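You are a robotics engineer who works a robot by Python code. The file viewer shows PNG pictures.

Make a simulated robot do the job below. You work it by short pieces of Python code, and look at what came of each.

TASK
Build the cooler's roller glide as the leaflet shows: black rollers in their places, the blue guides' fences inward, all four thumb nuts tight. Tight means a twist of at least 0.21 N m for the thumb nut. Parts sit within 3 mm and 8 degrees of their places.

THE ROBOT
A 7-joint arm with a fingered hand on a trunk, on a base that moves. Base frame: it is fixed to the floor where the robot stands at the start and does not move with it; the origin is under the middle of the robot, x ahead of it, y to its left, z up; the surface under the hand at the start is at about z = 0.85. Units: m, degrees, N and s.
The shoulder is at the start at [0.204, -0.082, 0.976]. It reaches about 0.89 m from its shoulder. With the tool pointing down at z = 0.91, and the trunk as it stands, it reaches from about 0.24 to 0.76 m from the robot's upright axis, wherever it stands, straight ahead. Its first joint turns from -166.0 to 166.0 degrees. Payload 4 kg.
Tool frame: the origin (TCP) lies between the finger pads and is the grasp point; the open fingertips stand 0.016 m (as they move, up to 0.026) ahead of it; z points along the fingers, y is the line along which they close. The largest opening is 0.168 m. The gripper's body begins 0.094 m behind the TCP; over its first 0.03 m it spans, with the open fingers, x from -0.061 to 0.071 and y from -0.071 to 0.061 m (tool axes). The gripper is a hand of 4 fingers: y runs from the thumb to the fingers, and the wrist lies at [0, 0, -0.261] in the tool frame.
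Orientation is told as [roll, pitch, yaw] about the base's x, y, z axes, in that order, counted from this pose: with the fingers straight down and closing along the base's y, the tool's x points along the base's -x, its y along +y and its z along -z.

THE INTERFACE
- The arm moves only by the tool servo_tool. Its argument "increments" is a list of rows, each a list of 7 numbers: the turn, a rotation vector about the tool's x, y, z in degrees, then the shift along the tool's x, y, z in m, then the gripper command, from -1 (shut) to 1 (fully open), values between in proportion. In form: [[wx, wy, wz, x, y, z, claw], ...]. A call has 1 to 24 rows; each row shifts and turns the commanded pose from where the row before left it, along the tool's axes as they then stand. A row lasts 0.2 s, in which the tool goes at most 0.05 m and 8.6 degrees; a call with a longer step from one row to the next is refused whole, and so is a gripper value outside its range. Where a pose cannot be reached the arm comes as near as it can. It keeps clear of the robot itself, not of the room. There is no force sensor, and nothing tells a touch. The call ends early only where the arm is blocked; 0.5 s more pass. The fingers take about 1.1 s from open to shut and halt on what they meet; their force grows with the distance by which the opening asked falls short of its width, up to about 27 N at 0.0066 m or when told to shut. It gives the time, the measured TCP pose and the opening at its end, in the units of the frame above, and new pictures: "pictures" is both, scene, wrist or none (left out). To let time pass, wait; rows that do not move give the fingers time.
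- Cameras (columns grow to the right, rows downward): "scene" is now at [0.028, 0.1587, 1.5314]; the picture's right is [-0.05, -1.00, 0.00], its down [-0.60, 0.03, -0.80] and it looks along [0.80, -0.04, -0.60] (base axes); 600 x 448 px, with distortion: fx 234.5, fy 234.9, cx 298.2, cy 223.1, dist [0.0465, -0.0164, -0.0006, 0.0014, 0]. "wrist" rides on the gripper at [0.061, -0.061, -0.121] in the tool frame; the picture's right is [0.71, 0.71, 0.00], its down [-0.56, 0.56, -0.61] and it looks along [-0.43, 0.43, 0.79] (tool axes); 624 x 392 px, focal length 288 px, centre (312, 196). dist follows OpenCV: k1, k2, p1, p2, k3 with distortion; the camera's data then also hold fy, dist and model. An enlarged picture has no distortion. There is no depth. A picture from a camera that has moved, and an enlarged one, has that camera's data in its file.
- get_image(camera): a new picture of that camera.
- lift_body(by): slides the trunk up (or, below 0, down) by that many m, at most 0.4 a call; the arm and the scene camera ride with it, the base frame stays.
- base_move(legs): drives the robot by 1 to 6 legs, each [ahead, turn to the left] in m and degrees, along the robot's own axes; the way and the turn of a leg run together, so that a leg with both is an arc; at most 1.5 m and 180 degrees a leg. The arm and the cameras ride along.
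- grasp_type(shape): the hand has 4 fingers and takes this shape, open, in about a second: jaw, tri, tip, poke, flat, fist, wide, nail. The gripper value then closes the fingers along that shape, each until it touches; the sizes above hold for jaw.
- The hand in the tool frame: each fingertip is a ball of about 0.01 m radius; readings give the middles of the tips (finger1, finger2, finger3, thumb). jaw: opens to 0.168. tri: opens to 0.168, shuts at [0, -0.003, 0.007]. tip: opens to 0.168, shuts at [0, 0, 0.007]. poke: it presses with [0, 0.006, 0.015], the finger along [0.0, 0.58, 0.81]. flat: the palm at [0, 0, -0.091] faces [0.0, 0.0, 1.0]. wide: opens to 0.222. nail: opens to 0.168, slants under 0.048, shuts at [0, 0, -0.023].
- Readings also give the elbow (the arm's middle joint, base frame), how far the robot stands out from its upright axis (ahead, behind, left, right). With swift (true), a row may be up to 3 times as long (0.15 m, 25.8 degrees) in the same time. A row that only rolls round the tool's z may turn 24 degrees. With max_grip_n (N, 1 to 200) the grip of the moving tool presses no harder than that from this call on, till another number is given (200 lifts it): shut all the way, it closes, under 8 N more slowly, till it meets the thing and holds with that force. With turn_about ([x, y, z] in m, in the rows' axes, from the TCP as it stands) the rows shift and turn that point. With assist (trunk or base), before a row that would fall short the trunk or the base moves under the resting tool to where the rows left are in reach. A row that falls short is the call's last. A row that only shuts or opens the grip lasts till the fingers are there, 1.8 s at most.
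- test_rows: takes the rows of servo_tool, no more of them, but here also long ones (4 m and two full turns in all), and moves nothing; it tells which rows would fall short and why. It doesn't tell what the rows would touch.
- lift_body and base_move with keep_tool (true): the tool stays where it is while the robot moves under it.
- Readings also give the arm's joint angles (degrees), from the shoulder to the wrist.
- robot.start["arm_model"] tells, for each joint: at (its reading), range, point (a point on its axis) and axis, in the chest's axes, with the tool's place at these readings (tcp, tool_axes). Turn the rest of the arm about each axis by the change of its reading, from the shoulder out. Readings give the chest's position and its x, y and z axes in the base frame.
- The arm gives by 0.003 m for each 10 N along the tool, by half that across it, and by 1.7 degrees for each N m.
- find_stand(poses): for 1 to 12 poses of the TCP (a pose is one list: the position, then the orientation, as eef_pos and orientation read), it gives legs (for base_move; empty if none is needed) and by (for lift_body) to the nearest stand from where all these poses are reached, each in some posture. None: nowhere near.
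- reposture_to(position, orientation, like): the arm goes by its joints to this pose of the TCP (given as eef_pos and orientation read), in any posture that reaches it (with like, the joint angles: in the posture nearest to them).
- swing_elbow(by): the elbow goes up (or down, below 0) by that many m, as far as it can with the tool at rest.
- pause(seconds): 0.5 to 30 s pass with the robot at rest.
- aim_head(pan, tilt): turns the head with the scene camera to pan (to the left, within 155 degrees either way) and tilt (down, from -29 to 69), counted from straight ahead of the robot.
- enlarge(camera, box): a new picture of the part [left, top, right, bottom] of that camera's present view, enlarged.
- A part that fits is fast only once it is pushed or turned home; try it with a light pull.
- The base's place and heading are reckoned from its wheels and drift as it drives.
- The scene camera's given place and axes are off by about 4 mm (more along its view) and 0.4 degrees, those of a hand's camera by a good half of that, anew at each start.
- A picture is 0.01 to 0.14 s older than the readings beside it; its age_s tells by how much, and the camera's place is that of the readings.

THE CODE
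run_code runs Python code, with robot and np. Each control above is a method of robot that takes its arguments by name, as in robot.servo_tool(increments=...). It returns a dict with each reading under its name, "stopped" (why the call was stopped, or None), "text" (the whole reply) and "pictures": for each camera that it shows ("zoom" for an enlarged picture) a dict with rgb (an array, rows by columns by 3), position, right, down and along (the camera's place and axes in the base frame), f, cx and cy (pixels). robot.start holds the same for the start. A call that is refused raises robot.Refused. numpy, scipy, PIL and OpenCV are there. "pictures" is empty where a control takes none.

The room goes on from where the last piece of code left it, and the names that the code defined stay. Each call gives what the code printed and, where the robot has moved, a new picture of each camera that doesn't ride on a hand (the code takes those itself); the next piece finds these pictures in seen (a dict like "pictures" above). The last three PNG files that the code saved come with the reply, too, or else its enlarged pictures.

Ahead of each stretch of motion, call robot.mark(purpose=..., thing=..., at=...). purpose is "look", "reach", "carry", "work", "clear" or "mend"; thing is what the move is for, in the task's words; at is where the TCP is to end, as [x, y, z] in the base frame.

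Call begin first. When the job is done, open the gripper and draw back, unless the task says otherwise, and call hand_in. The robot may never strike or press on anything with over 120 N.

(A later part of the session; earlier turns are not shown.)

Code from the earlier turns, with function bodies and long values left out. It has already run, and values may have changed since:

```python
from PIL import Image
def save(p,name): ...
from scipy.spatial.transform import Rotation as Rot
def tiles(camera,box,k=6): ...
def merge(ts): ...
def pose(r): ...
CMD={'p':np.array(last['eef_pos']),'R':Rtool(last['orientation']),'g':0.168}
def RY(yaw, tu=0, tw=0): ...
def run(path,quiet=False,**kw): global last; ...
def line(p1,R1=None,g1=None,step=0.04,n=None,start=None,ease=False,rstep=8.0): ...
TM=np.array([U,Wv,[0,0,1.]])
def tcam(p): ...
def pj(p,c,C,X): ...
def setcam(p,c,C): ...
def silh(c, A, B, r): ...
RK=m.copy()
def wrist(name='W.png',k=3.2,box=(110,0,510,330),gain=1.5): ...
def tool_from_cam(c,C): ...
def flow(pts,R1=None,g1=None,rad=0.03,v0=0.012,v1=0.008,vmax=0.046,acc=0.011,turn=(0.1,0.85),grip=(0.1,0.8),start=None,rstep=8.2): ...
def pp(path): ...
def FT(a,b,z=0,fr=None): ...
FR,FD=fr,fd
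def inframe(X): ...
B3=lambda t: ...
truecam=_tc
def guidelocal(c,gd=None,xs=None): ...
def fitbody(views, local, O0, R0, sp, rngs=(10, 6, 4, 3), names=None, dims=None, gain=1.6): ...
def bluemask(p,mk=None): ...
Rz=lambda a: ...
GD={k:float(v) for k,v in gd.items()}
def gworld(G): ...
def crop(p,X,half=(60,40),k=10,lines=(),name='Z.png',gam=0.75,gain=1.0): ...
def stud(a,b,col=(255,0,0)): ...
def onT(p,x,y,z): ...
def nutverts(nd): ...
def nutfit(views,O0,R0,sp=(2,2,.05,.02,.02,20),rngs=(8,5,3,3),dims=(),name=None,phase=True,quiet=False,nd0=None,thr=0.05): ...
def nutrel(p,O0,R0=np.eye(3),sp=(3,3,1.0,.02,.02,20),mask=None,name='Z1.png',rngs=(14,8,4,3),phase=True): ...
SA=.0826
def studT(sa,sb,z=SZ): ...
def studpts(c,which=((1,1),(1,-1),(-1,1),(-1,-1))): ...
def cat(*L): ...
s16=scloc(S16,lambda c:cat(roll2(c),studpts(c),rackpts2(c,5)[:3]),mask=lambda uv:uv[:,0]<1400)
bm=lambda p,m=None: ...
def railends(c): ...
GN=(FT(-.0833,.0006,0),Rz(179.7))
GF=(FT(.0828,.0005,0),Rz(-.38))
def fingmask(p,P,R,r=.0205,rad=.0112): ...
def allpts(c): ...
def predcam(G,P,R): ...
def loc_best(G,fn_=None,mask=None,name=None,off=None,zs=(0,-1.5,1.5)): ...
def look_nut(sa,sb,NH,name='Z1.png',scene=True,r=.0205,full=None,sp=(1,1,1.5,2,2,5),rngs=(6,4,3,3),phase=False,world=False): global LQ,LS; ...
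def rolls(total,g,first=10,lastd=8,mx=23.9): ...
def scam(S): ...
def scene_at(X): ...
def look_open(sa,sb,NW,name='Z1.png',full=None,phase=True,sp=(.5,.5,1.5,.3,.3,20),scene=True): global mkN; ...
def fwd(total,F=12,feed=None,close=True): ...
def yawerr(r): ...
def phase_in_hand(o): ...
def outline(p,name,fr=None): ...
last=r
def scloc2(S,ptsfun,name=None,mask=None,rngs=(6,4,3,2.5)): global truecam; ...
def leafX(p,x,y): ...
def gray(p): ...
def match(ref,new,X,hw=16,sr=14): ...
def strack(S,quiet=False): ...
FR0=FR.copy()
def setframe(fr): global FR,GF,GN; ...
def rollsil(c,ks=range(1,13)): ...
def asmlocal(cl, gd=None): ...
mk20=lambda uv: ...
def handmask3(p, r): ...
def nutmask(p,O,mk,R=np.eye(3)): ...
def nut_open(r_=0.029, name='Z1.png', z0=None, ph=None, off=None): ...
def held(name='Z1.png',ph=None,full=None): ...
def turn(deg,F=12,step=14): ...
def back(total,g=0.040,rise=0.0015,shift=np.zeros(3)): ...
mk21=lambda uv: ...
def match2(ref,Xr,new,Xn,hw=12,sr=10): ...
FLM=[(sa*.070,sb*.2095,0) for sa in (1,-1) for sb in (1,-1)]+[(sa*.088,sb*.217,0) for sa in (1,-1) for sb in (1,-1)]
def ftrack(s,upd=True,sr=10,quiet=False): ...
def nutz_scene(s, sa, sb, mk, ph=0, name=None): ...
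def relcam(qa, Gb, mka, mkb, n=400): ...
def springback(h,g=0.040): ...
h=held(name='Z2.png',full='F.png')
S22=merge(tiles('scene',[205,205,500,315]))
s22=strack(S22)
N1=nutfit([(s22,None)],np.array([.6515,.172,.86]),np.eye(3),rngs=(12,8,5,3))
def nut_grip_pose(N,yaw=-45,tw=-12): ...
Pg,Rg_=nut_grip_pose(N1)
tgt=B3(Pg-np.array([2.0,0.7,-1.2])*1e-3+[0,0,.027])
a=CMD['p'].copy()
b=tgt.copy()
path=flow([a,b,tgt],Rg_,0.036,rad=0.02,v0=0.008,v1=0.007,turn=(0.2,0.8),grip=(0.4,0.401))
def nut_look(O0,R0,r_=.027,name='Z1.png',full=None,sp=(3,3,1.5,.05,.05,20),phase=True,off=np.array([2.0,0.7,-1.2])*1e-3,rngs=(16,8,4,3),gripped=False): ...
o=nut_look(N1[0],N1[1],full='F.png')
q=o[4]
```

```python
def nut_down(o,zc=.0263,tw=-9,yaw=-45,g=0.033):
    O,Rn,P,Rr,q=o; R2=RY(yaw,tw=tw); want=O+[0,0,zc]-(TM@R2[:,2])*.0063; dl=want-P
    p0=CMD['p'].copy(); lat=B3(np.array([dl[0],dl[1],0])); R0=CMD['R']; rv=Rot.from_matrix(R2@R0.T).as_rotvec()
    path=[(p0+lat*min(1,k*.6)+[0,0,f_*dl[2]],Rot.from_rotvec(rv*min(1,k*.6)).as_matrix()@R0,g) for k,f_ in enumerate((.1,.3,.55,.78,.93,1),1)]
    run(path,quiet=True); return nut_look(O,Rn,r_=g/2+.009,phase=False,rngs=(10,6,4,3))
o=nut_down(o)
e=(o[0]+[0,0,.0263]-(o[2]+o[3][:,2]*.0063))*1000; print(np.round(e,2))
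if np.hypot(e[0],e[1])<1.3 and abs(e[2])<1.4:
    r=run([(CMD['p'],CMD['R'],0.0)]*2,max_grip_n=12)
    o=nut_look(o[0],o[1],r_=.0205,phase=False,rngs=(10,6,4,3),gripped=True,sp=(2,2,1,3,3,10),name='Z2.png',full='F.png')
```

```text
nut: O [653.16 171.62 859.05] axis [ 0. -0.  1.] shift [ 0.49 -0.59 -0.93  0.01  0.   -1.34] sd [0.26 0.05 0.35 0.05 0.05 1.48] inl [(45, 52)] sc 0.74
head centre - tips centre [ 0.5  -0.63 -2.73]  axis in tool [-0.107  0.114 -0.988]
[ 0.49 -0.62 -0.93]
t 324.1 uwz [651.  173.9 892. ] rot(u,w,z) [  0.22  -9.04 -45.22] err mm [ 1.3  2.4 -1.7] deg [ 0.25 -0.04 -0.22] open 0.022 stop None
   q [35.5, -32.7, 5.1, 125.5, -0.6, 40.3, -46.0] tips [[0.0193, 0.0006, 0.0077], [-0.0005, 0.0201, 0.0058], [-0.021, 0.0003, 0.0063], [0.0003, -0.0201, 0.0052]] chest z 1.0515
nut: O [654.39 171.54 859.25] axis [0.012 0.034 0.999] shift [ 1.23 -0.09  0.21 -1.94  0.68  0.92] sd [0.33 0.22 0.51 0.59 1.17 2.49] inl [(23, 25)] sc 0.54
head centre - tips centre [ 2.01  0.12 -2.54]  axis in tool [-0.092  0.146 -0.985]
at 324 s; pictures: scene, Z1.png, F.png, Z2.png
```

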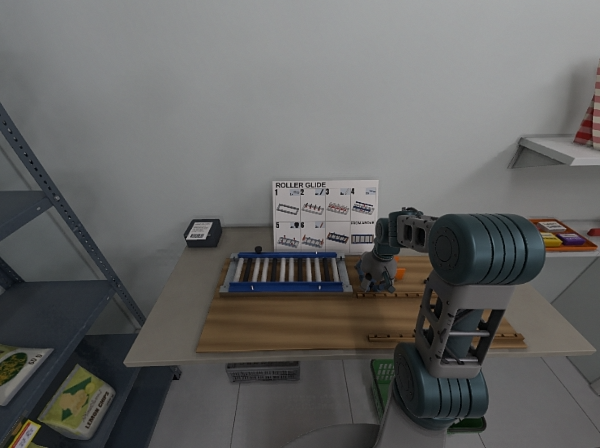

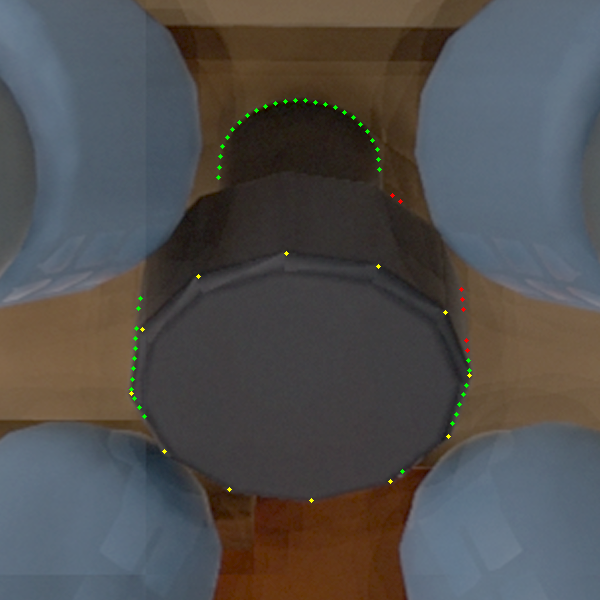

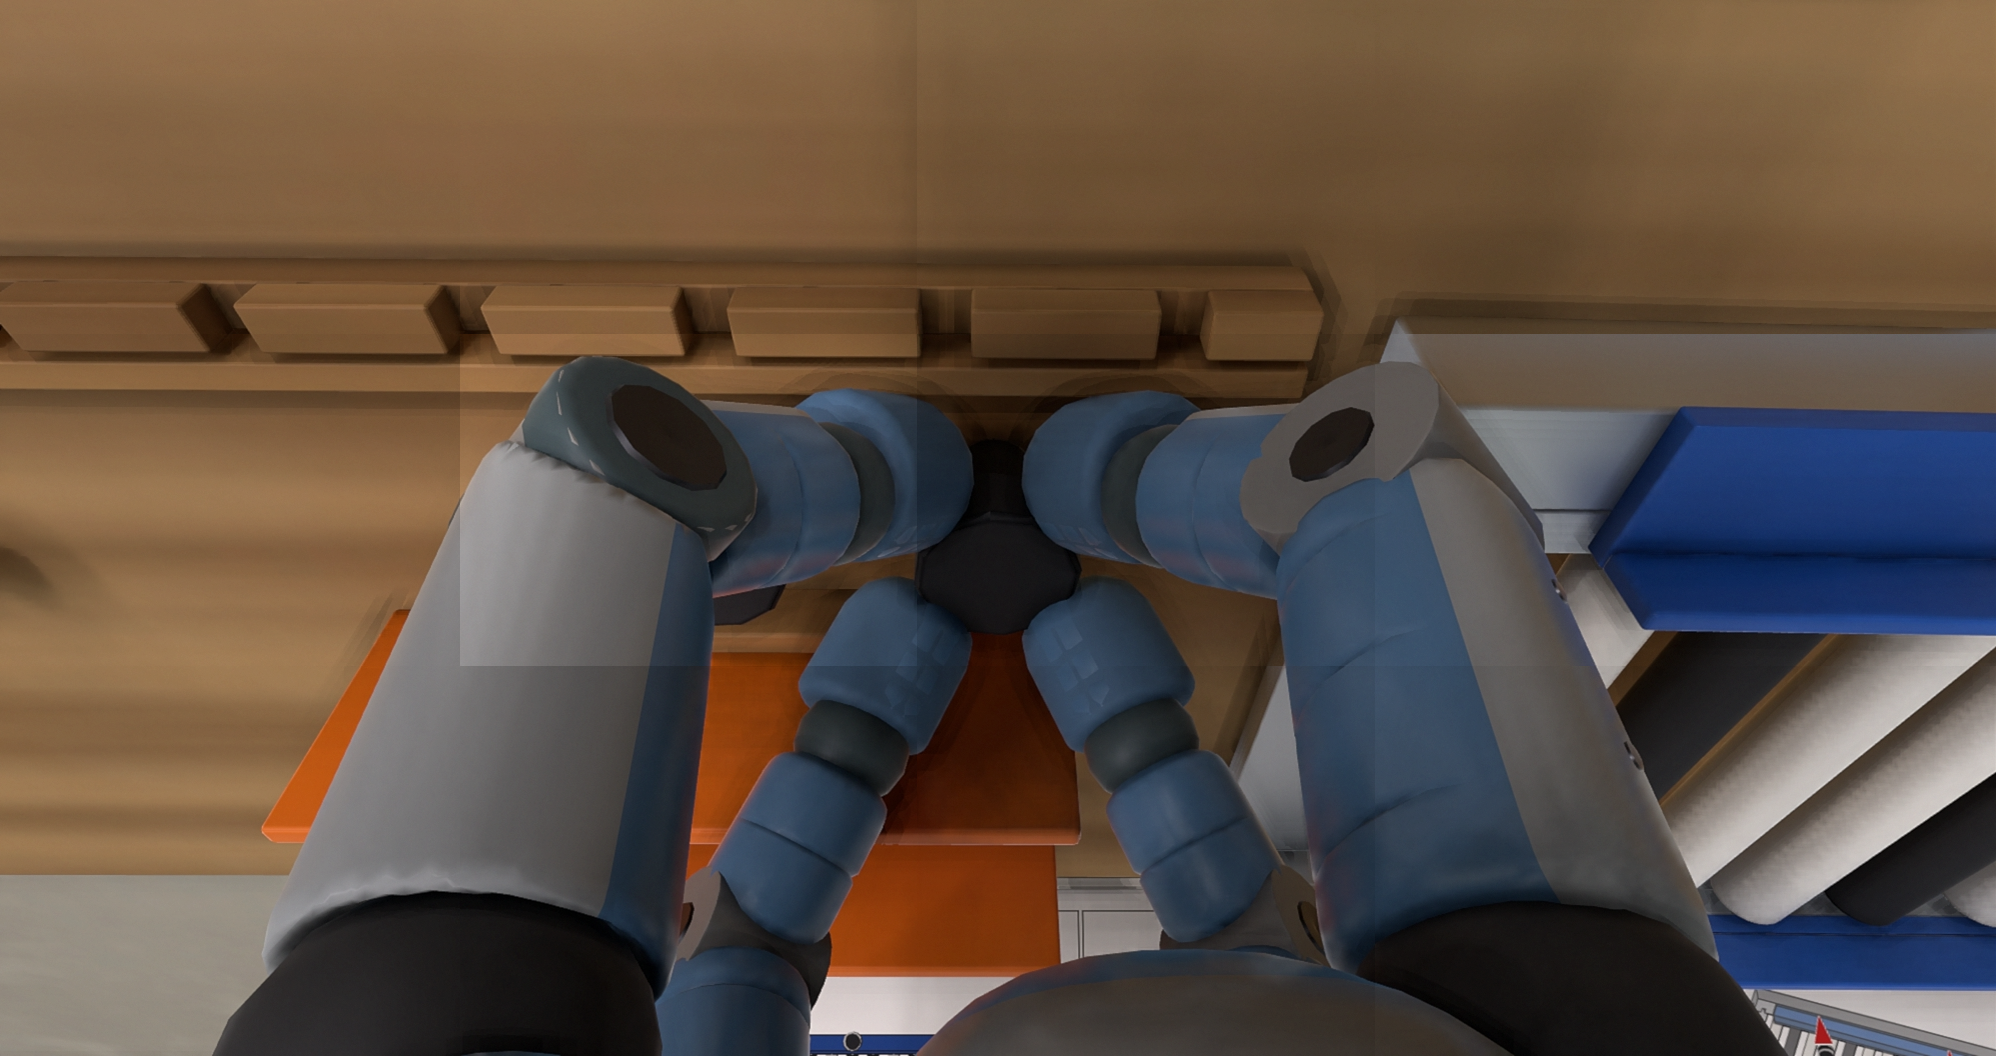

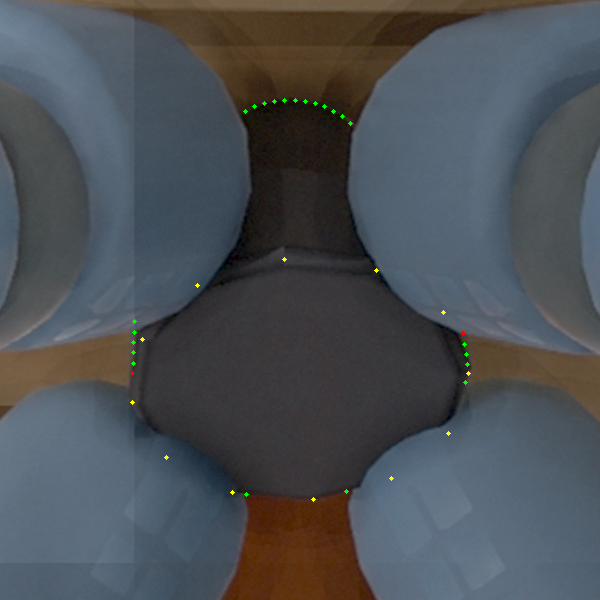

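```python
def to_stud(sa,sb,NHk,dyaw=90,off=np.array([3.6,0.8,-1.6])*1e-3,ztop=0.975,gap=.006):
    Rn=TM@CMD['R']; R1=Rz(dyaw)@Rn
    Pd=studT(sa,sb)+[0,0,gap]-R1@NHk[0]; tgt=B3(Pd-off)
    robot.mark(purpose='carry',thing='thumb nut',at=[float(x) for x in B3(Pd-[0,0,.016])])
    a=CMD['p'].copy(); a[2]=ztop; b=tgt.copy(); b[2]=ztop
    path=flow([a,b,tgt],TM.T@R1,0.0,rad=0.025,v0=0.007,v1=0.007,turn=(0.2,0.92))
    pp(path); return run(path,max_grip_n=12)
O,Rn,P,Rr,q=o
NH=(Rr.T@(np.array([.65316,.17162,.85905])-P),Rr.T@Rz(4))
print(np.round(NH[0]*1000,2))
r=to_stud(1,-1,NH)
OFFN=np.array([3.6,0.8,-1.6])*1e-3
def look_held(sa,sb,NH,name='Z1.png',full='F.png',sp=(1.5,1.5,1.5,3,3,10),r_=.0205,rngs=(10,6,4,3),scene=True):
    global LQ,LS
    G=wrist(None,box=(0,0,624,330)); q0=predcam(G,TM@CMD['p']+OFFN,TM@pose(last)[1]); P0,R0=tool_from_cam(*truecam(q0))
    P0,R0=TM@CMD['p']+OFFN,TM@pose(last)[1]
    q,P,R=loc_best(G,mask=nutmask(q0,P0+R0@NH[0],handmask3(G,r_),R0@NH[1]),name=full); LQ=q
    views=[(q,fingmask(q,P,R,r=r_,rad=.0098))]
    if scene:
        s=scene_at(studT(sa,sb)+[0,0,.012]); D=[]
        for l in FLM:
            a_,v=match2(s16,FT(*l,fr=FR0),s,FT(*l),hw=13,sr=8)
            if a_ is not None and v>0.9: D.append(a_-pj(s,*tcam(s),FT(*l)))
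        if D: dd=np.median(D,axis=0); s['cx']+=dd[0]; s['cy']+=dd[1]; print('scene nudge',np.round(dd,2),len(D))
        LS=s; fm=fingmask(s,P,R,r=r_,rad=.0098); yf=pj(s,*tcam(s),FT(SA-.0129,sb*.112,.0185))[1]-3 if sa>0 else 1e9
        views.append((s,lambda uv:fm(uv)&(uv[:,1]<yf)))
    On,Rn=nutfit(views,P+R@NH[0],R@NH[1],sp=sp,phase=False,rngs=rngs,name=name,thr=0.04)
    print('stem end - stud top',np.round((On-studT(sa,sb))*1000,2),'axis',np.round(Rn[:,2],3),'in hand',np.round(R.T@(On-P)*1000,2))
    return On,Rn,P,R
o=look_held(1,-1,NH)
a=crop(LQ,studT(1,-1),half=(60,60),k=6,lines=stud(SA,-.1121),name=None,gam=.6); b=crop(LS,studT(1,-1),half=(30,30),k=12,lines=stud(SA,-.1121),name=None,gam=.6); Image.fromarray(np.hstack([a,b])).save('Z2.png')
```

```text
[ 2.17 -3.21 33.26]
16 rows
[[650. 650. 650. 650. 657. 677. 698. 719. 739. 756. 771. 783. 792. 795. 796. 796.]
 [172. 172. 172. 172. 179. 203. 227. 252. 274. 294. 311. 326. 336. 339. 340. 340.]
 [899. 910. 927. 948. 972. 975. 975. 975. 975. 975. 975. 975. 968. 958. 950. 946.]]
t 328.4 uwz [795.8 340.3 947.2] rot(u,w,z) [ 9.11  0.02 44.86] err mm [0.2 0.5 0.8] deg [ 0.11  0.04 -0.13] open 0.0224 stop None
   q [20.1, -23.5, 40.2, 62.4, -34.6, 73.9, -96.7] tips [[0.0191, -0.0001, 0.0062], [-0.0005, 0.0201, 0.0058], [-0.021, 0.0003, 0.0063], [0.0003, -0.0201, 0.0052]] chest z 1.0515
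locate: corr [-0.83 -1.49  0.17  2.37 -2.41 -0.19] inl 157 / 239  TCP [798.59 339.35 946.74] rot [ 9.25 -0.12 44.87]  -cmd [ 3.04 -0.44  0.32]
scene nudge [-0.47  0.4 ] 1
nut: O [799.41 343.31 912.46] axis [-0.034  0.023  0.999] shift [ 0.03  2.36 -0.84 -1.5  -1.61  0.65] sd [0.2  0.18 0.25 0.86 0.65 2.87] inl [(29, 33), (11, 17)] sc 0.72
stem end - stud top [-0.47  1.27  7.09] axis [-0.034  0.023  0.999] in hand [ 0.6  -1.67 34.47]
at 328 s; pictures: scene, F.png, Z1.png, Z2.png
```

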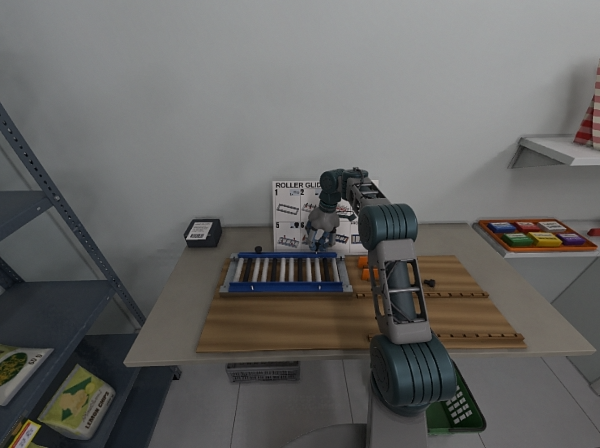

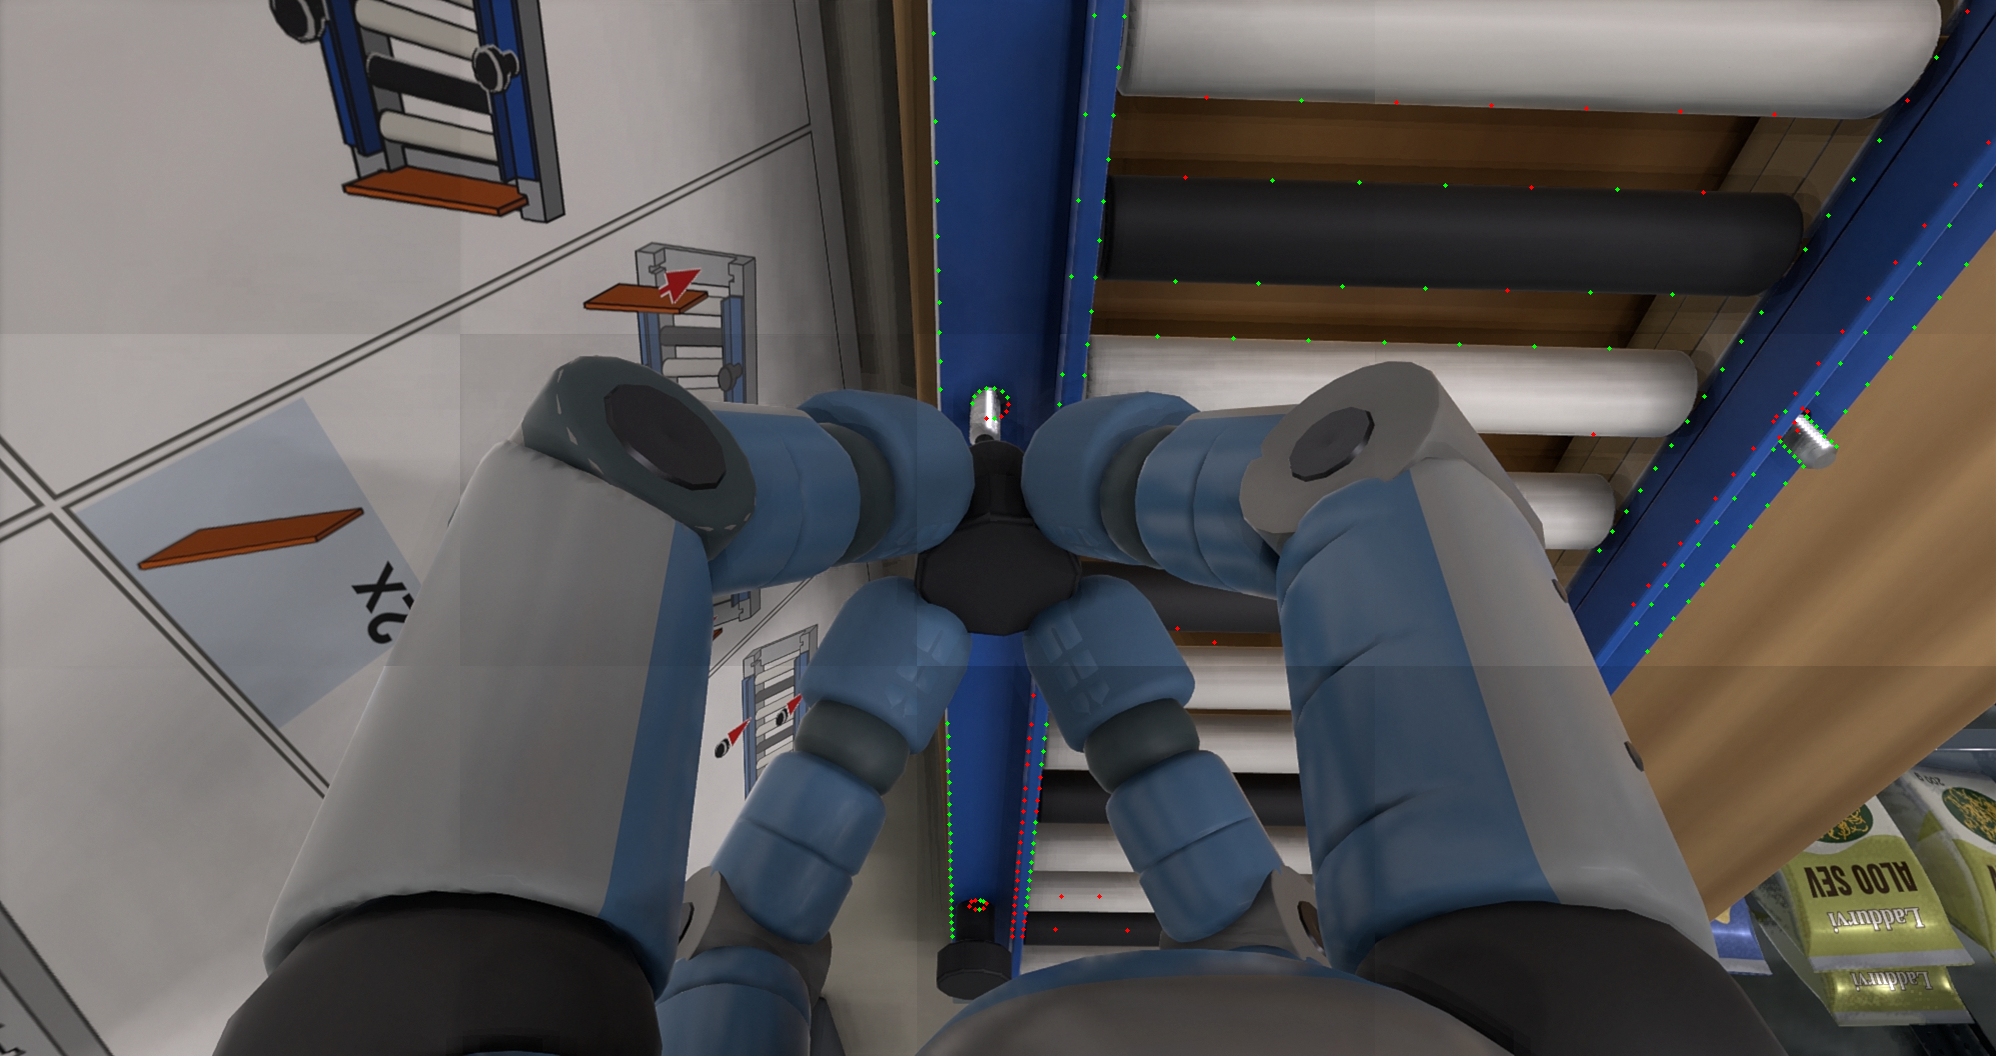

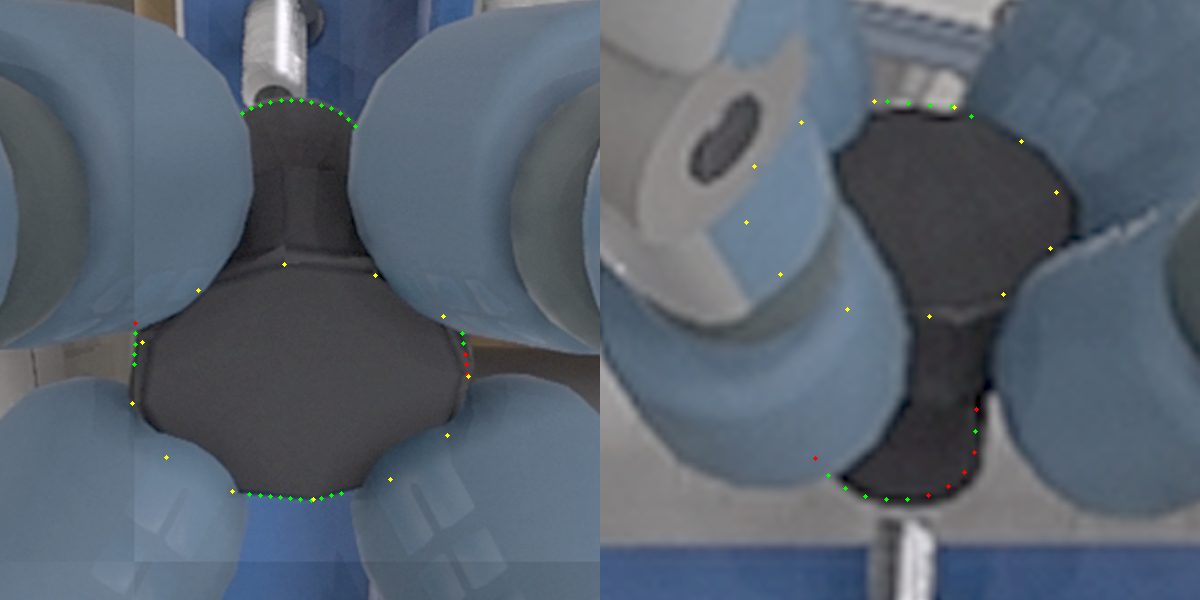

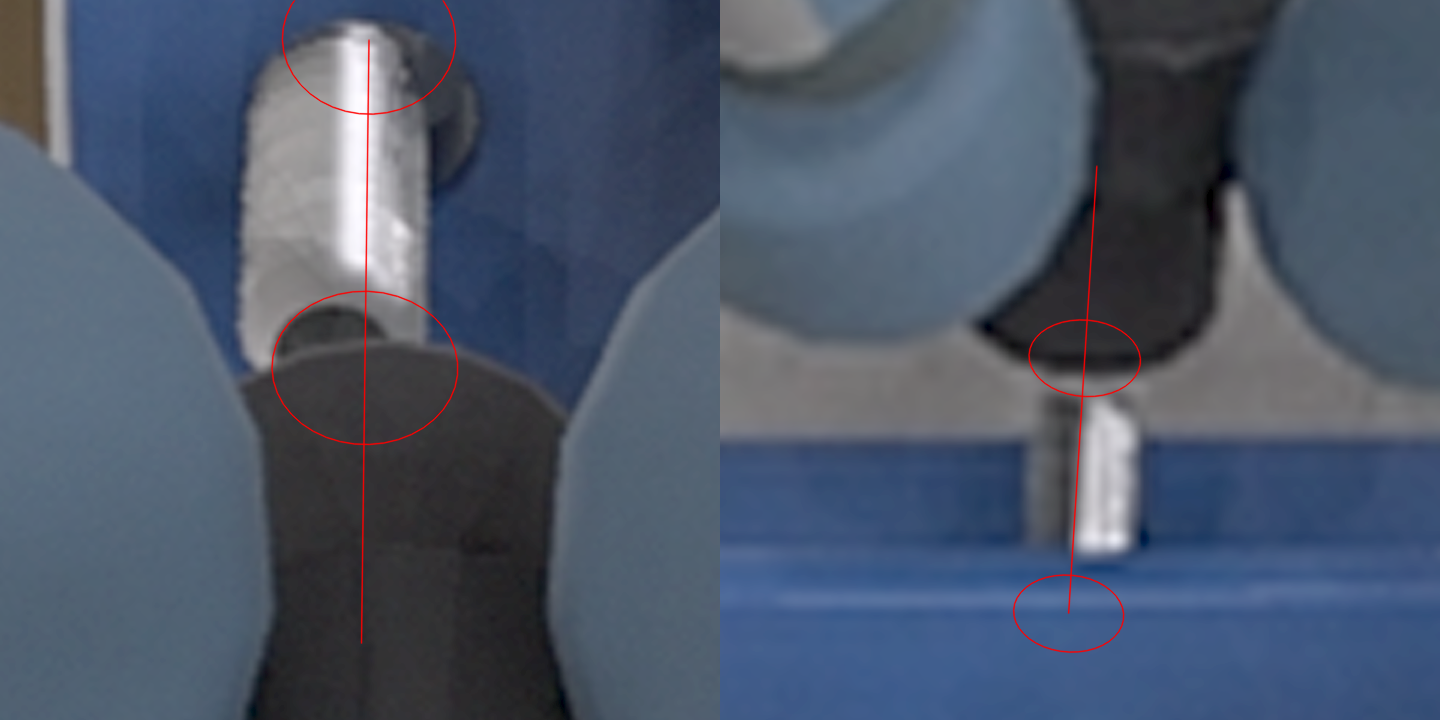

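```python
G=dict(LQ); mk=nutmask(predcam(G,o[2],o[3]),o[0],handmask3(G,.0205),o[1])
def studpts(c,which=((1,1),(1,-1),(-1,1),(-1,-1))):
    P=[];D=[]
    for sa,sb in which:
        if (sa,sb) in NUTTED: continue
        for A,B in silh(c,studT(sa,sb,.0065),studT(sa,sb,.0165),.00295):
            for s in np.linspace(0,1,14): P.append(A+(B-A)*s); D.append([0,0,1.])
    return np.array(P).reshape(-1,3),np.array(D).reshape(-1,3),np.ones(len(P),int)
NUTTED={(1,1)}
mkf=handmask3(G,.0205); yb=pj(LQ,*tcam(LQ),o[0])[1]-45
mk2=lambda uv:mk(uv)|((np.abs(uv[:,0]-986)<22)&(uv[:,1]<yb))
q,P,R=loc_best(G,fn_=lambda c:cat(rollsil(c),studpts(c),railends(c),gworld(GN)(c)),mask=mk2,off=np.array([2.2,-.4,.3])*1e-3,zs=(0,))
g=fitbody([(q,bluemask(q,lambda uv:mk(uv)&(uv[:,0]<1150)))],guidelocal,GF[0],GF[1],[1,.3,.1,.03,.03,.3],rngs=(8,5,3,3))
for e in (1,-1): print(np.round(inframe(g[0]+g[1]@[0,e*GD['hy'],0])*1000,2))
print(np.round((pj(q,*tcam(q),studT(1,-1,.012))-pj(LQ,*tcam(LQ),studT(1,-1,.012)))*6,1))
```

```text
locate: corr [-0.06  0.97 -1.52  0.05  0.03  1.24] inl 116 / 150  TCP [797.55 340.36 945.21] rot [ 9.12  0.03 44.93]  -cmd [ 2.    0.57 -1.22]
fit: shift [-1.    0.17 -0.   -0.    0.    0.37] sd [0.06 0.24 0.1  0.03 0.03 0.02] inl [(44, 86)]
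[ 81.22 112.84  -0.01]
[  82.38 -111.56    0.  ]
[-35.7   4.2]
at 328 s; pictures: none, as the robot has not moved
```

```python
GFl=(np.array([.0817,.0005,0]),np.eye(3)); setframe(FR)
fm=fingmask(LS,P,R,rad=.0098); yf=pj(LS,*tcam(LS),FT(SA-.0129,-.112,.0185))[1]-3
On,Rn=nutfit([(q,fingmask(q,P,R,rad=.0098)),(LS,lambda uv:fm(uv)&(uv[:,1]<yf))],studT(1,-1)+[-.0015,.0008,.0063],o[1],sp=(1,1,1,1.5,1.5,8),phase=False,rngs=(6,5,3,3),name='Z1.png',thr=.04)
e=(On-studT(1,-1))*1000; print(np.round(e,2),np.round(Rn[:,2],3),np.round(R.T@(On-P)*1000,2))
def insert(sa,sb,On,Rn,P,R,depth,k=0.9,tilt=0.8):
    ax=np.cross(Rn[:,2],[0,0,1.])*tilt; Q=Rot.from_rotvec(ax).as_matrix()
    O2=P+Q@(On-P); dl=studT(sa,sb)-O2; gap=-dl[2]
    p0=CMD['p'].copy(); R0=CMD['R']; lat=B3(np.array([dl[0],dl[1],0])*k)
    zs=[.15*gap,.45*gap,.75*gap,gap]+list(gap+np.linspace(0,depth,int(np.ceil(depth/.0028))+1)[1:])
    path=[(p0+lat*min(1,.6*i)-[0,0,z_],TM.T@Rot.from_rotvec(ax*min(1,.6*i)).as_matrix()@TM@R0,0.0) for i,z_ in enumerate(zs,1)]
    return run(path,max_grip_n=12)
assert abs(e[0]+1.5)<0.7 and abs(e[1]-0.8)<0.8 and abs(e[2]-6.3)<1.2
NH=(R.T@(On-P),R.T@Rn); OFFN=np.array([2.2,0.5,-1.2])*1e-3
r=insert(1,-1,On,Rn,P,R,0.004)
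o=look_held(1,-1,NH)
```

```text
nut: O [798.36 343.28 912.49] axis [-0.029 -0.019  0.999] shift [-0.02  0.44  0.81  2.36  0.32  3.84] sd [0.19 0.19 0.26 0.72 0.53 2.03] inl [(29, 31), (15, 16)] sc 0.58
[-1.52  1.24  7.11] [-0.029 -0.019  0.999] [ 1.04 -2.21 32.77]
t 330.0 uwz [798.3 340.9 935. ] rot(u,w,z) [ 8.06  1.06 44.6 ] err mm [ 0.7  1.8 -0.4] deg [-0.09 -0.2  -0.23] open 0.0225 stop None
   q [19.9, -23.9, 42.3, 60.9, -32.7, 74.8, -97.9] tips [[0.0191, -0.0001, 0.0062], [-0.0005, 0.0201, 0.0058], [-0.021, 0.0003, 0.0063], [0.0003, -0.0201, 0.0052]] chest z 1.0515
locate: corr [ 0.35  0.47  0.09  1.5  -1.51  2.55] inl 159 / 201  TCP [800.04 340.24 934.41] rot [ 8.15  1.   44.76]  -cmd [ 2.45  1.13 -0.95]
scene nudge [-0.46  0.3 ] 1
nut: O [800.16 342.77 901.63] axis [-0.016 -0.007  1.   ] shift [-0.13  0.17 -0.01  0.28 -0.28 -3.83] sd [0.23 0.18 0.26 0.78 0.64 2.59] inl [(29, 33), (13, 13)] sc 0.43
stem end - stud top [ 0.28  0.73 -3.75] axis [-0.016 -0.007  1.   ] in hand [ 1.01 -2.   32.8 ]
at 330 s; pictures: scene, F.png, Z1.png
```

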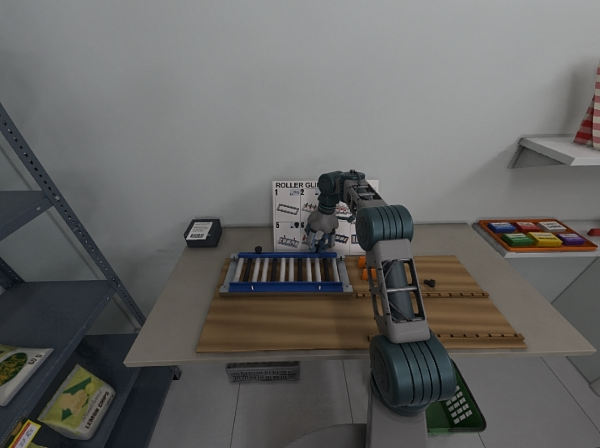

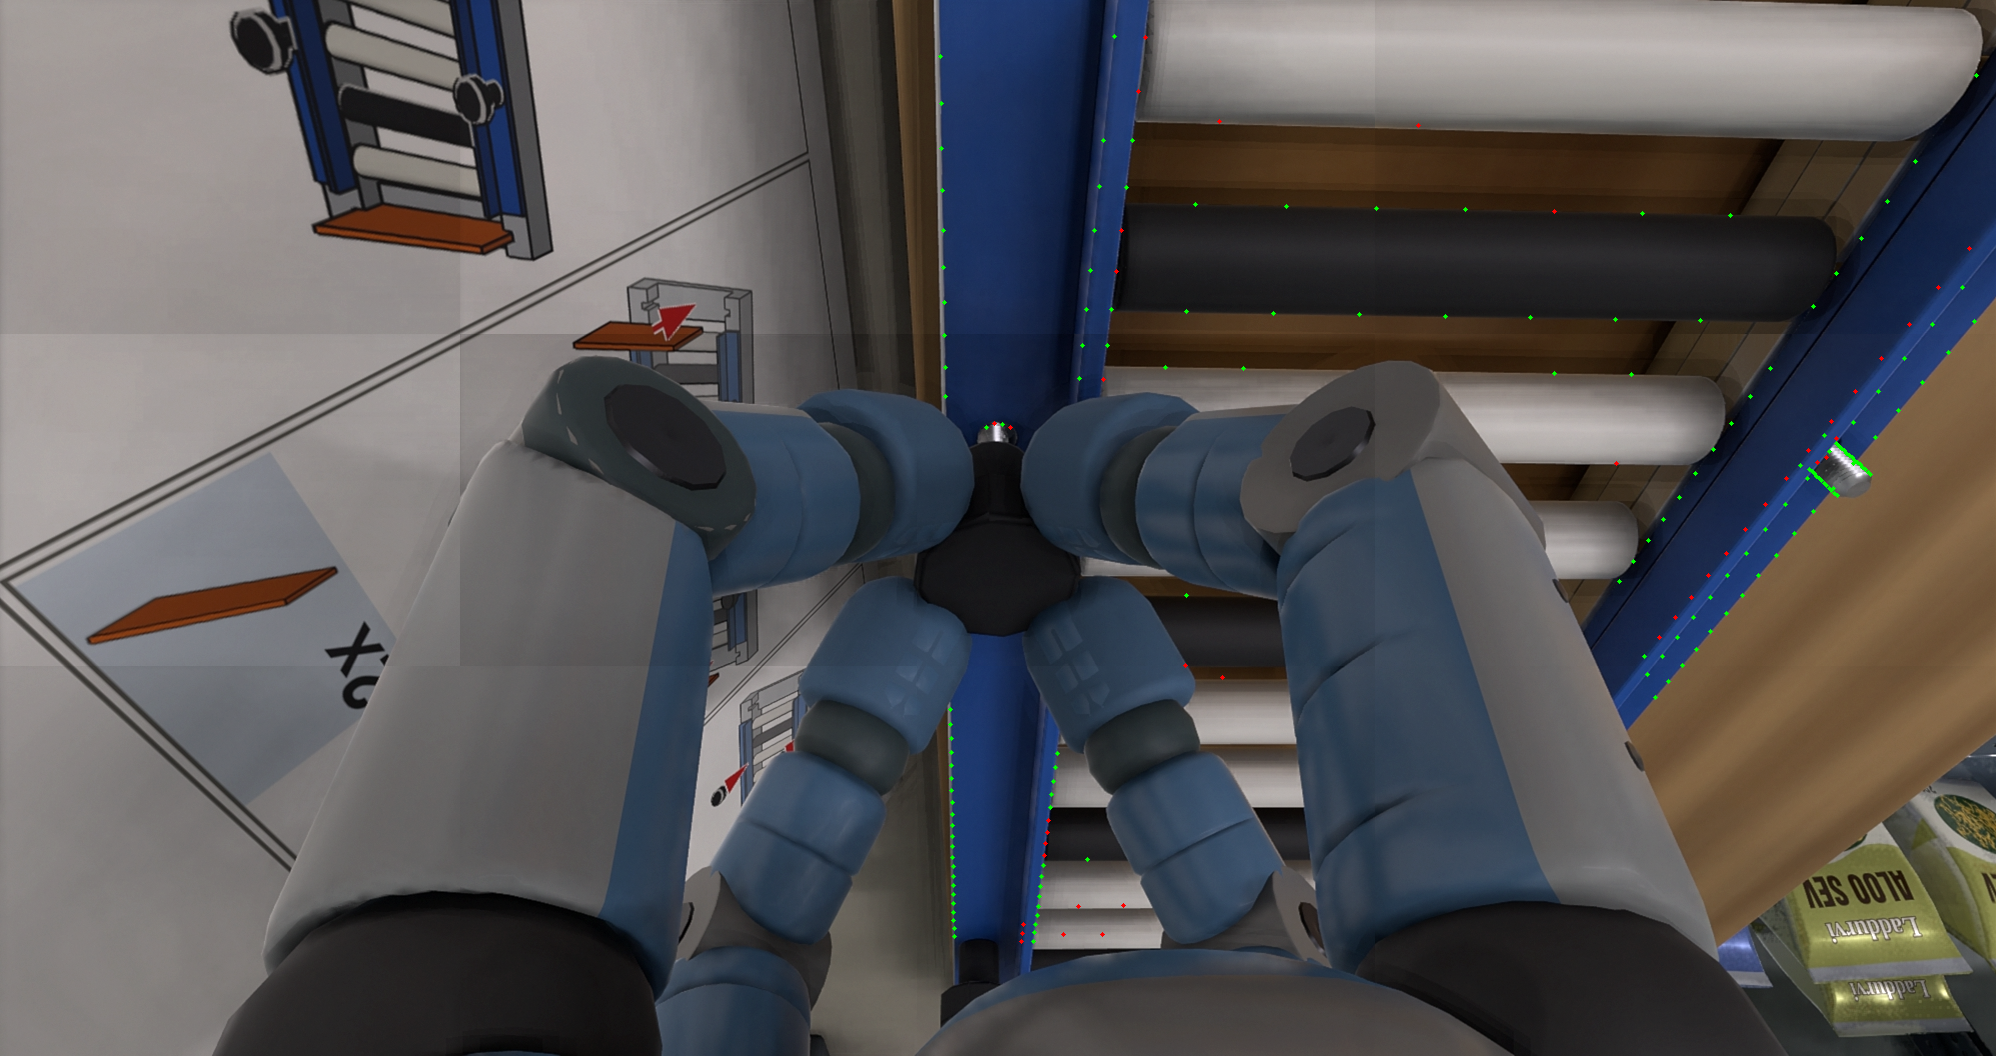

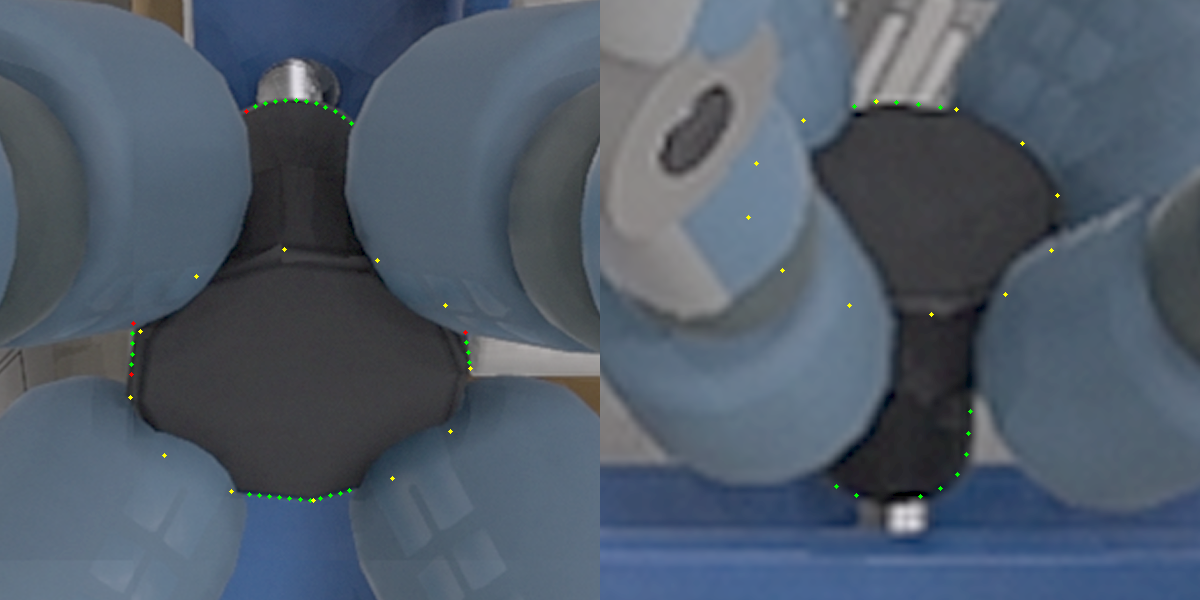

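```python
p0=CMD['p'].copy(); R0=CMD['R']; ph=np.degrees(np.arctan2(o[1][1,0],o[1][0,0])); print(ph)
r=run([(p0-[0,0,dz],R0,0.0) for dz in (0.002,0.0045,0.006,0.0066)],quiet=True,max_grip_n=12)
r=run([(CMD['p'],R0,0.040)],quiet=True)
yw=45+((ph-45+15+15)%30-15); print('yaw',yw)
tgt=B3(studT(1,-1,0)+[0,0,.0083+.0325]-OFFN)
r=run(line(tgt,RY(yw),0.040,n=3))
def open_look(sa,sb,name='Z1.png',ph=None,zin=.0335,scene=True):
    G,d,Rn=nut_open(name=name,z0=-zin,ph=ph); zs=None
    if scene:
        s=scene_at(studT(sa,sb)+[0,0,.012]); P=TM@CMD['p']+OFFN; fm=fingmask(s,P,TM@CMD['R'],r=.029,rad=.0115)
        zs=nutz2(s,sa,sb,fm,np.degrees(np.arctan2(Rn[1,0],Rn[0,0])),name='Z2.png' if name else None)
    return G,d,Rn,zs
ZN={}
def nutz2(s,sa,sb,mk,ph,name=None):
    D=[]
    for l in FLM:
        q,v=match2(s16,FT(*l,fr=FR0),s,FT(*l),hw=13,sr=8)
        if q is not None and v>0.9: D.append(q-pj(s,*tcam(s),FT(*l)))
    dd=np.median(D,axis=0) if D else np.zeros(2); t=dict(s); t['cx']=s['cx']+dd[0]; t['cy']=s['cy']+dd[1]
    yf=pj(t,*tcam(t),FT(SA-.0129,sb*.112,.0185))[1]-3 if sa>0 else 1e9
    O,Rn=nutfit([(t,lambda uv:mk(uv)&(uv[:,1]<yf))],studT(sa,sb,ZN.get((sa,sb),.0083)),Rz(ph),sp=(.02,1,1.5,.02,.02,3),thr=.04,name=name,rngs=(8,6,5,5),phase=False)
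    print('scene shift px',np.round(dd,2),len(D),'stem over rail',round((O[2]-FR[3])*1000,2)); ZN[(sa,sb)]=O[2]-FR[3]; return O[2]-FR[3]
G,d,Rn,zs=open_look(1,-1,zin=.0325)
```

```text
94.69293564143533
yaw 49.69293564143533
t 333.4 uwz [797.9 342.  928. ] rot(u,w,z) [ 0.07  0.08 49.4 ] err mm [ 0.2  0.5 -0.6] deg [ 0.06  0.08 -0.29] open 0.0404 stop None
   q [28.7, -44.1, 45.5, 55.5, -0.9, 79.0, -121.8] tips [[0.031, -0.0004, 0.0073], [-0.0005, 0.0302, 0.0075], [-0.0305, 0.0, 0.0055], [0.0002, -0.0302, 0.0075]] chest z 1.0511
nut: O [799.47 343.3  894.09] axis [0.002 0.002 1.   ] shift [-0.41  1.26 -0.79 -0.13  0.11  6.21] sd [0.09 0.15 0.24 0.21 0.21 0.98] inl [(77, 93)] sc 0.73
nut - TCP [ -0.41   1.26 -33.29] phase 6.2
nut: O [799.88 341.64 895.28] axis [-0. -0.  1.] shift [ 0.   -0.4   0.41  0.   -0.    0.34] sd [0.02 0.3  0.48 0.02 0.02 2.76] inl [(26, 26)] sc 0.18
scene shift px [-0.48  0.38] 1 stem over rail 8.71
at 333 s; pictures: scene, Z1.png, Z2.png
```

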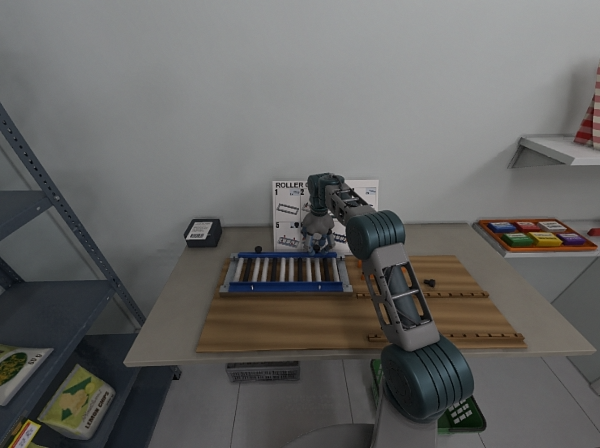

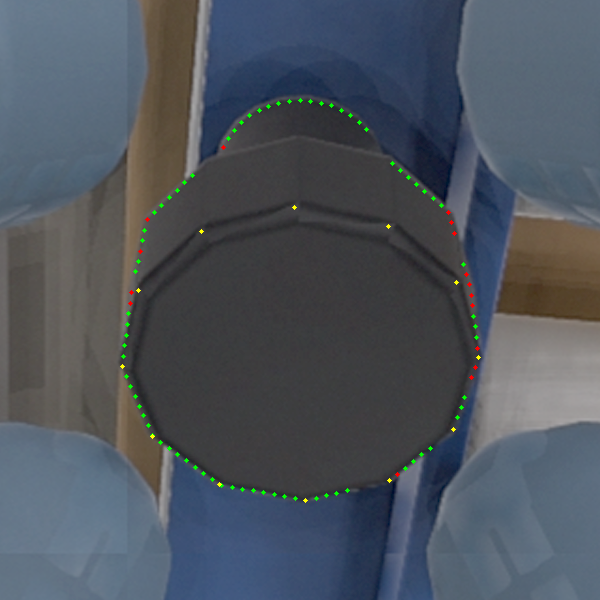

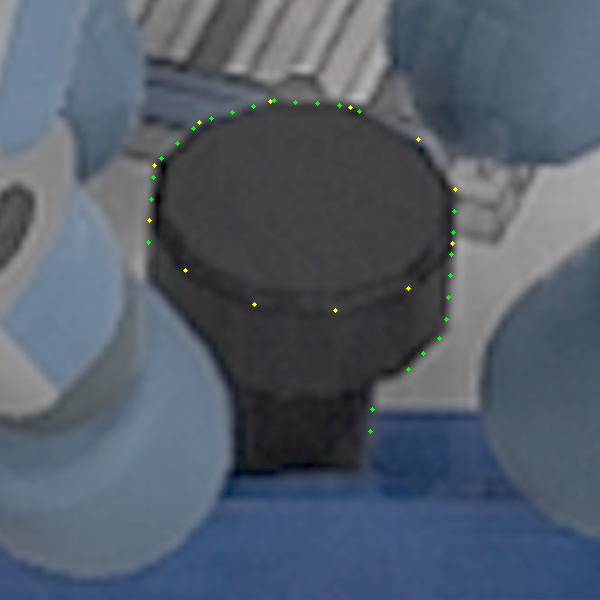

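```python
import inspect
robot.mark(purpose='work',thing='thumb nut',at=[float(x) for x in CMD['p']-[0,0,.004]])
NUTTED.add((1,-1))
p1=CMD['p']+B3(np.array([-0.3,1.1,0])*1e-3)
path=[(p1,CMD['R'],0.040),(p1,CMD['R'],0.0)]
R0=CMD['R']; total=240; rest=total-8; n=int(np.ceil((rest-10)/23.9)); st=[8]+[(rest-10)/n]*n+[10]
p2=p1-[0,0,.0015]
path+=[(p2,R0@Rz(x),0.0) for x in np.cumsum(st)]
r=run(path,quiet=True,max_grip_n=12); print(yawerr(r),r['joint angles'],r['opening'] if 'opening' in r else r.keys())
h=held()
```

```text
-0.69 [12.1, -23.2, 37.6, 69.3, 0.3, 73.2, 113.0] 0.024
locate: corr [-0.5  -1.78 -0.04  0.61  1.69  1.46] inl 69 / 125  TCP [798.94 341.33 925.92] rot [ -0.08   0.02 169.08]  -cmd [ 1.56 -1.31 -1.15]
nut - TCP [  0.42   0.2  -32.17] nut phase to hand 2.1 hand yaw 169.08 cmd 169.69 read 169.0
at 337 s; pictures: scene, Z1.png
```

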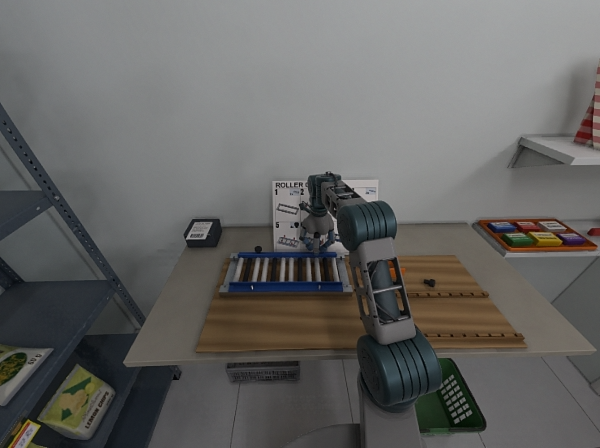

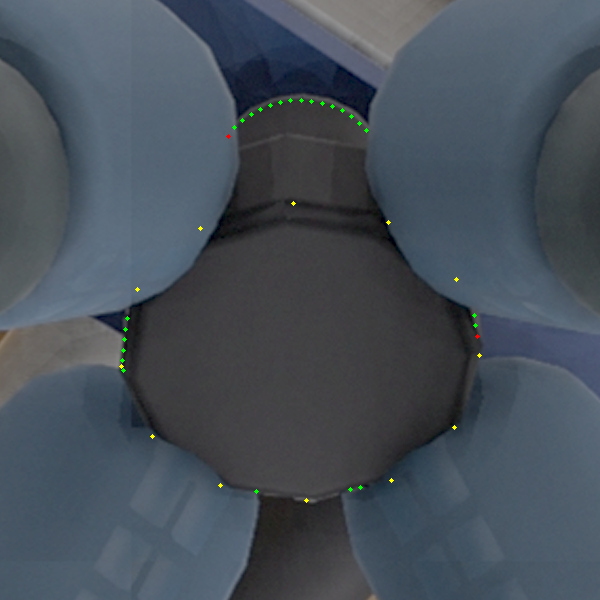

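```python
r=back(245,shift=np.array([0,0,.0010])); print(yawerr(r),r['joint angles'])
G,d,Rn,z=open_look(1,-1)
TURNED=240
```

```text
-0.09 [29.2, -45.1, 45.9, 55.2, -0.7, 79.1, -127.0]
nut: O [800.13 342.82 893.93] axis [0.001 0.001 1.   ] shift [ 0.55 -0.32  0.55 -0.06  0.04  8.9 ] sd [0.09 0.15 0.24 0.22 0.21 0.86] inl [(87, 97)] sc 0.69
nut - TCP [  0.55  -0.32 -32.95] phase 8.9
nut: O [799.88 341.74 894.67] axis [-0. -0.  1.] shift [-0.   -0.29 -0.61  0.   -0.   -0.05] sd [0.02 0.29 0.49 0.02 0.02 2.68] inl [(25, 25)] sc 0.13
scene shift px [-0.41  0.41] 1 stem over rail 8.1
at 341 s; pictures: scene, Z1.png, Z2.png
```

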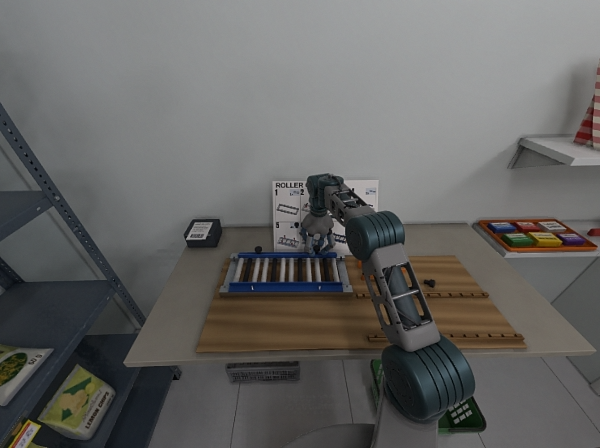

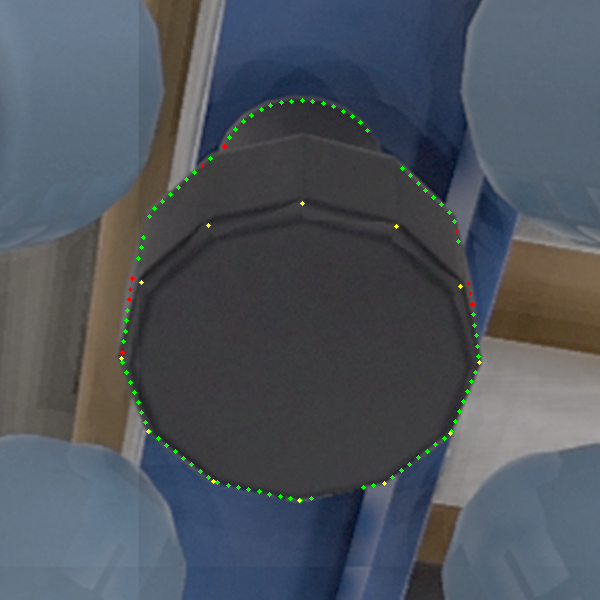

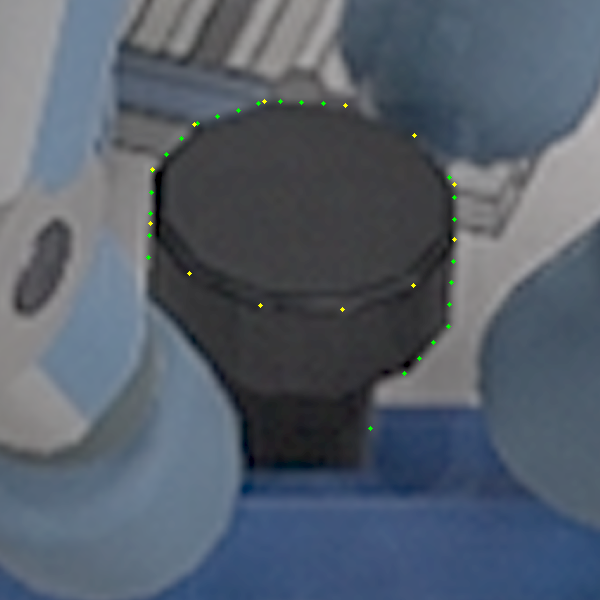

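```python
def cycle(sa,sb,d,total=270,bk=270,zin=.0334,lim=0.15):
    # centre on the nut, close, stroke; if it still turns freely, open, roll back and measure
    p1=CMD['p']+B3(np.array([d[0],d[1],0]))*(0.8 if np.hypot(d[0],d[1])>0.0007 else 0)
    dz=d[2]+zin
    if abs(dz)>0.0003: p1=p1+[0,0,dz]
    R0=CMD['R']; rest=total-8; n=int(np.ceil((rest-10)/23.9)); st=[8]+[(rest-10)/n]*n+[10]
    feed=total/360*1e-3; a=np.cumsum(st)
    path=[(p1,R0,0.0)] if np.linalg.norm(p1-CMD['p'])<1e-6 else [(p1,R0,CMD['g']),(p1,R0,0.0)]
    path+=[(p1-[0,0,feed*min(1,x/total*2)],R0@Rz(x),0.0) for x in a]
    r=run(path,quiet=True,max_grip_n=12); ye=yawerr(r); print('yaw err',ye,'j7',r['joint angles'][6],'opening',r['opening'])
    if ye>lim: print('resistance'); return None
    r=back(bk); print('back',yawerr(r),r['joint angles'][6])
    return open_look(sa,sb)
o=cycle(1,-1,d,total=260); TURNED+=260
```

```text
yaw err -0.49 j7 127.4 opening 0.0248
back -0.09 -136.4
nut: O [800.12 342.47 892.34] axis [ 0.004 -0.002  1.   ] shift [ 0.54 -0.67 -0.77  0.13  0.2   2.2 ] sd [0.1  0.14 0.25 0.22 0.21 0.88] inl [(77, 93)] sc 0.78
nut - TCP [  0.54  -0.67 -34.27] phase 2.2
nut: O [799.88 341.66 893.72] axis [-0. -0.  1.] shift [-0.   -0.38 -0.95  0.   -0.   -0.06] sd [0.02 0.36 0.58 0.02 0.02 2.86] inl [(16, 20)] sc 0.57
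scene shift px [-0.36  0.18] 1 stem over rail 7.15
at 349 s; pictures: scene, Z1.png, Z2.png
```

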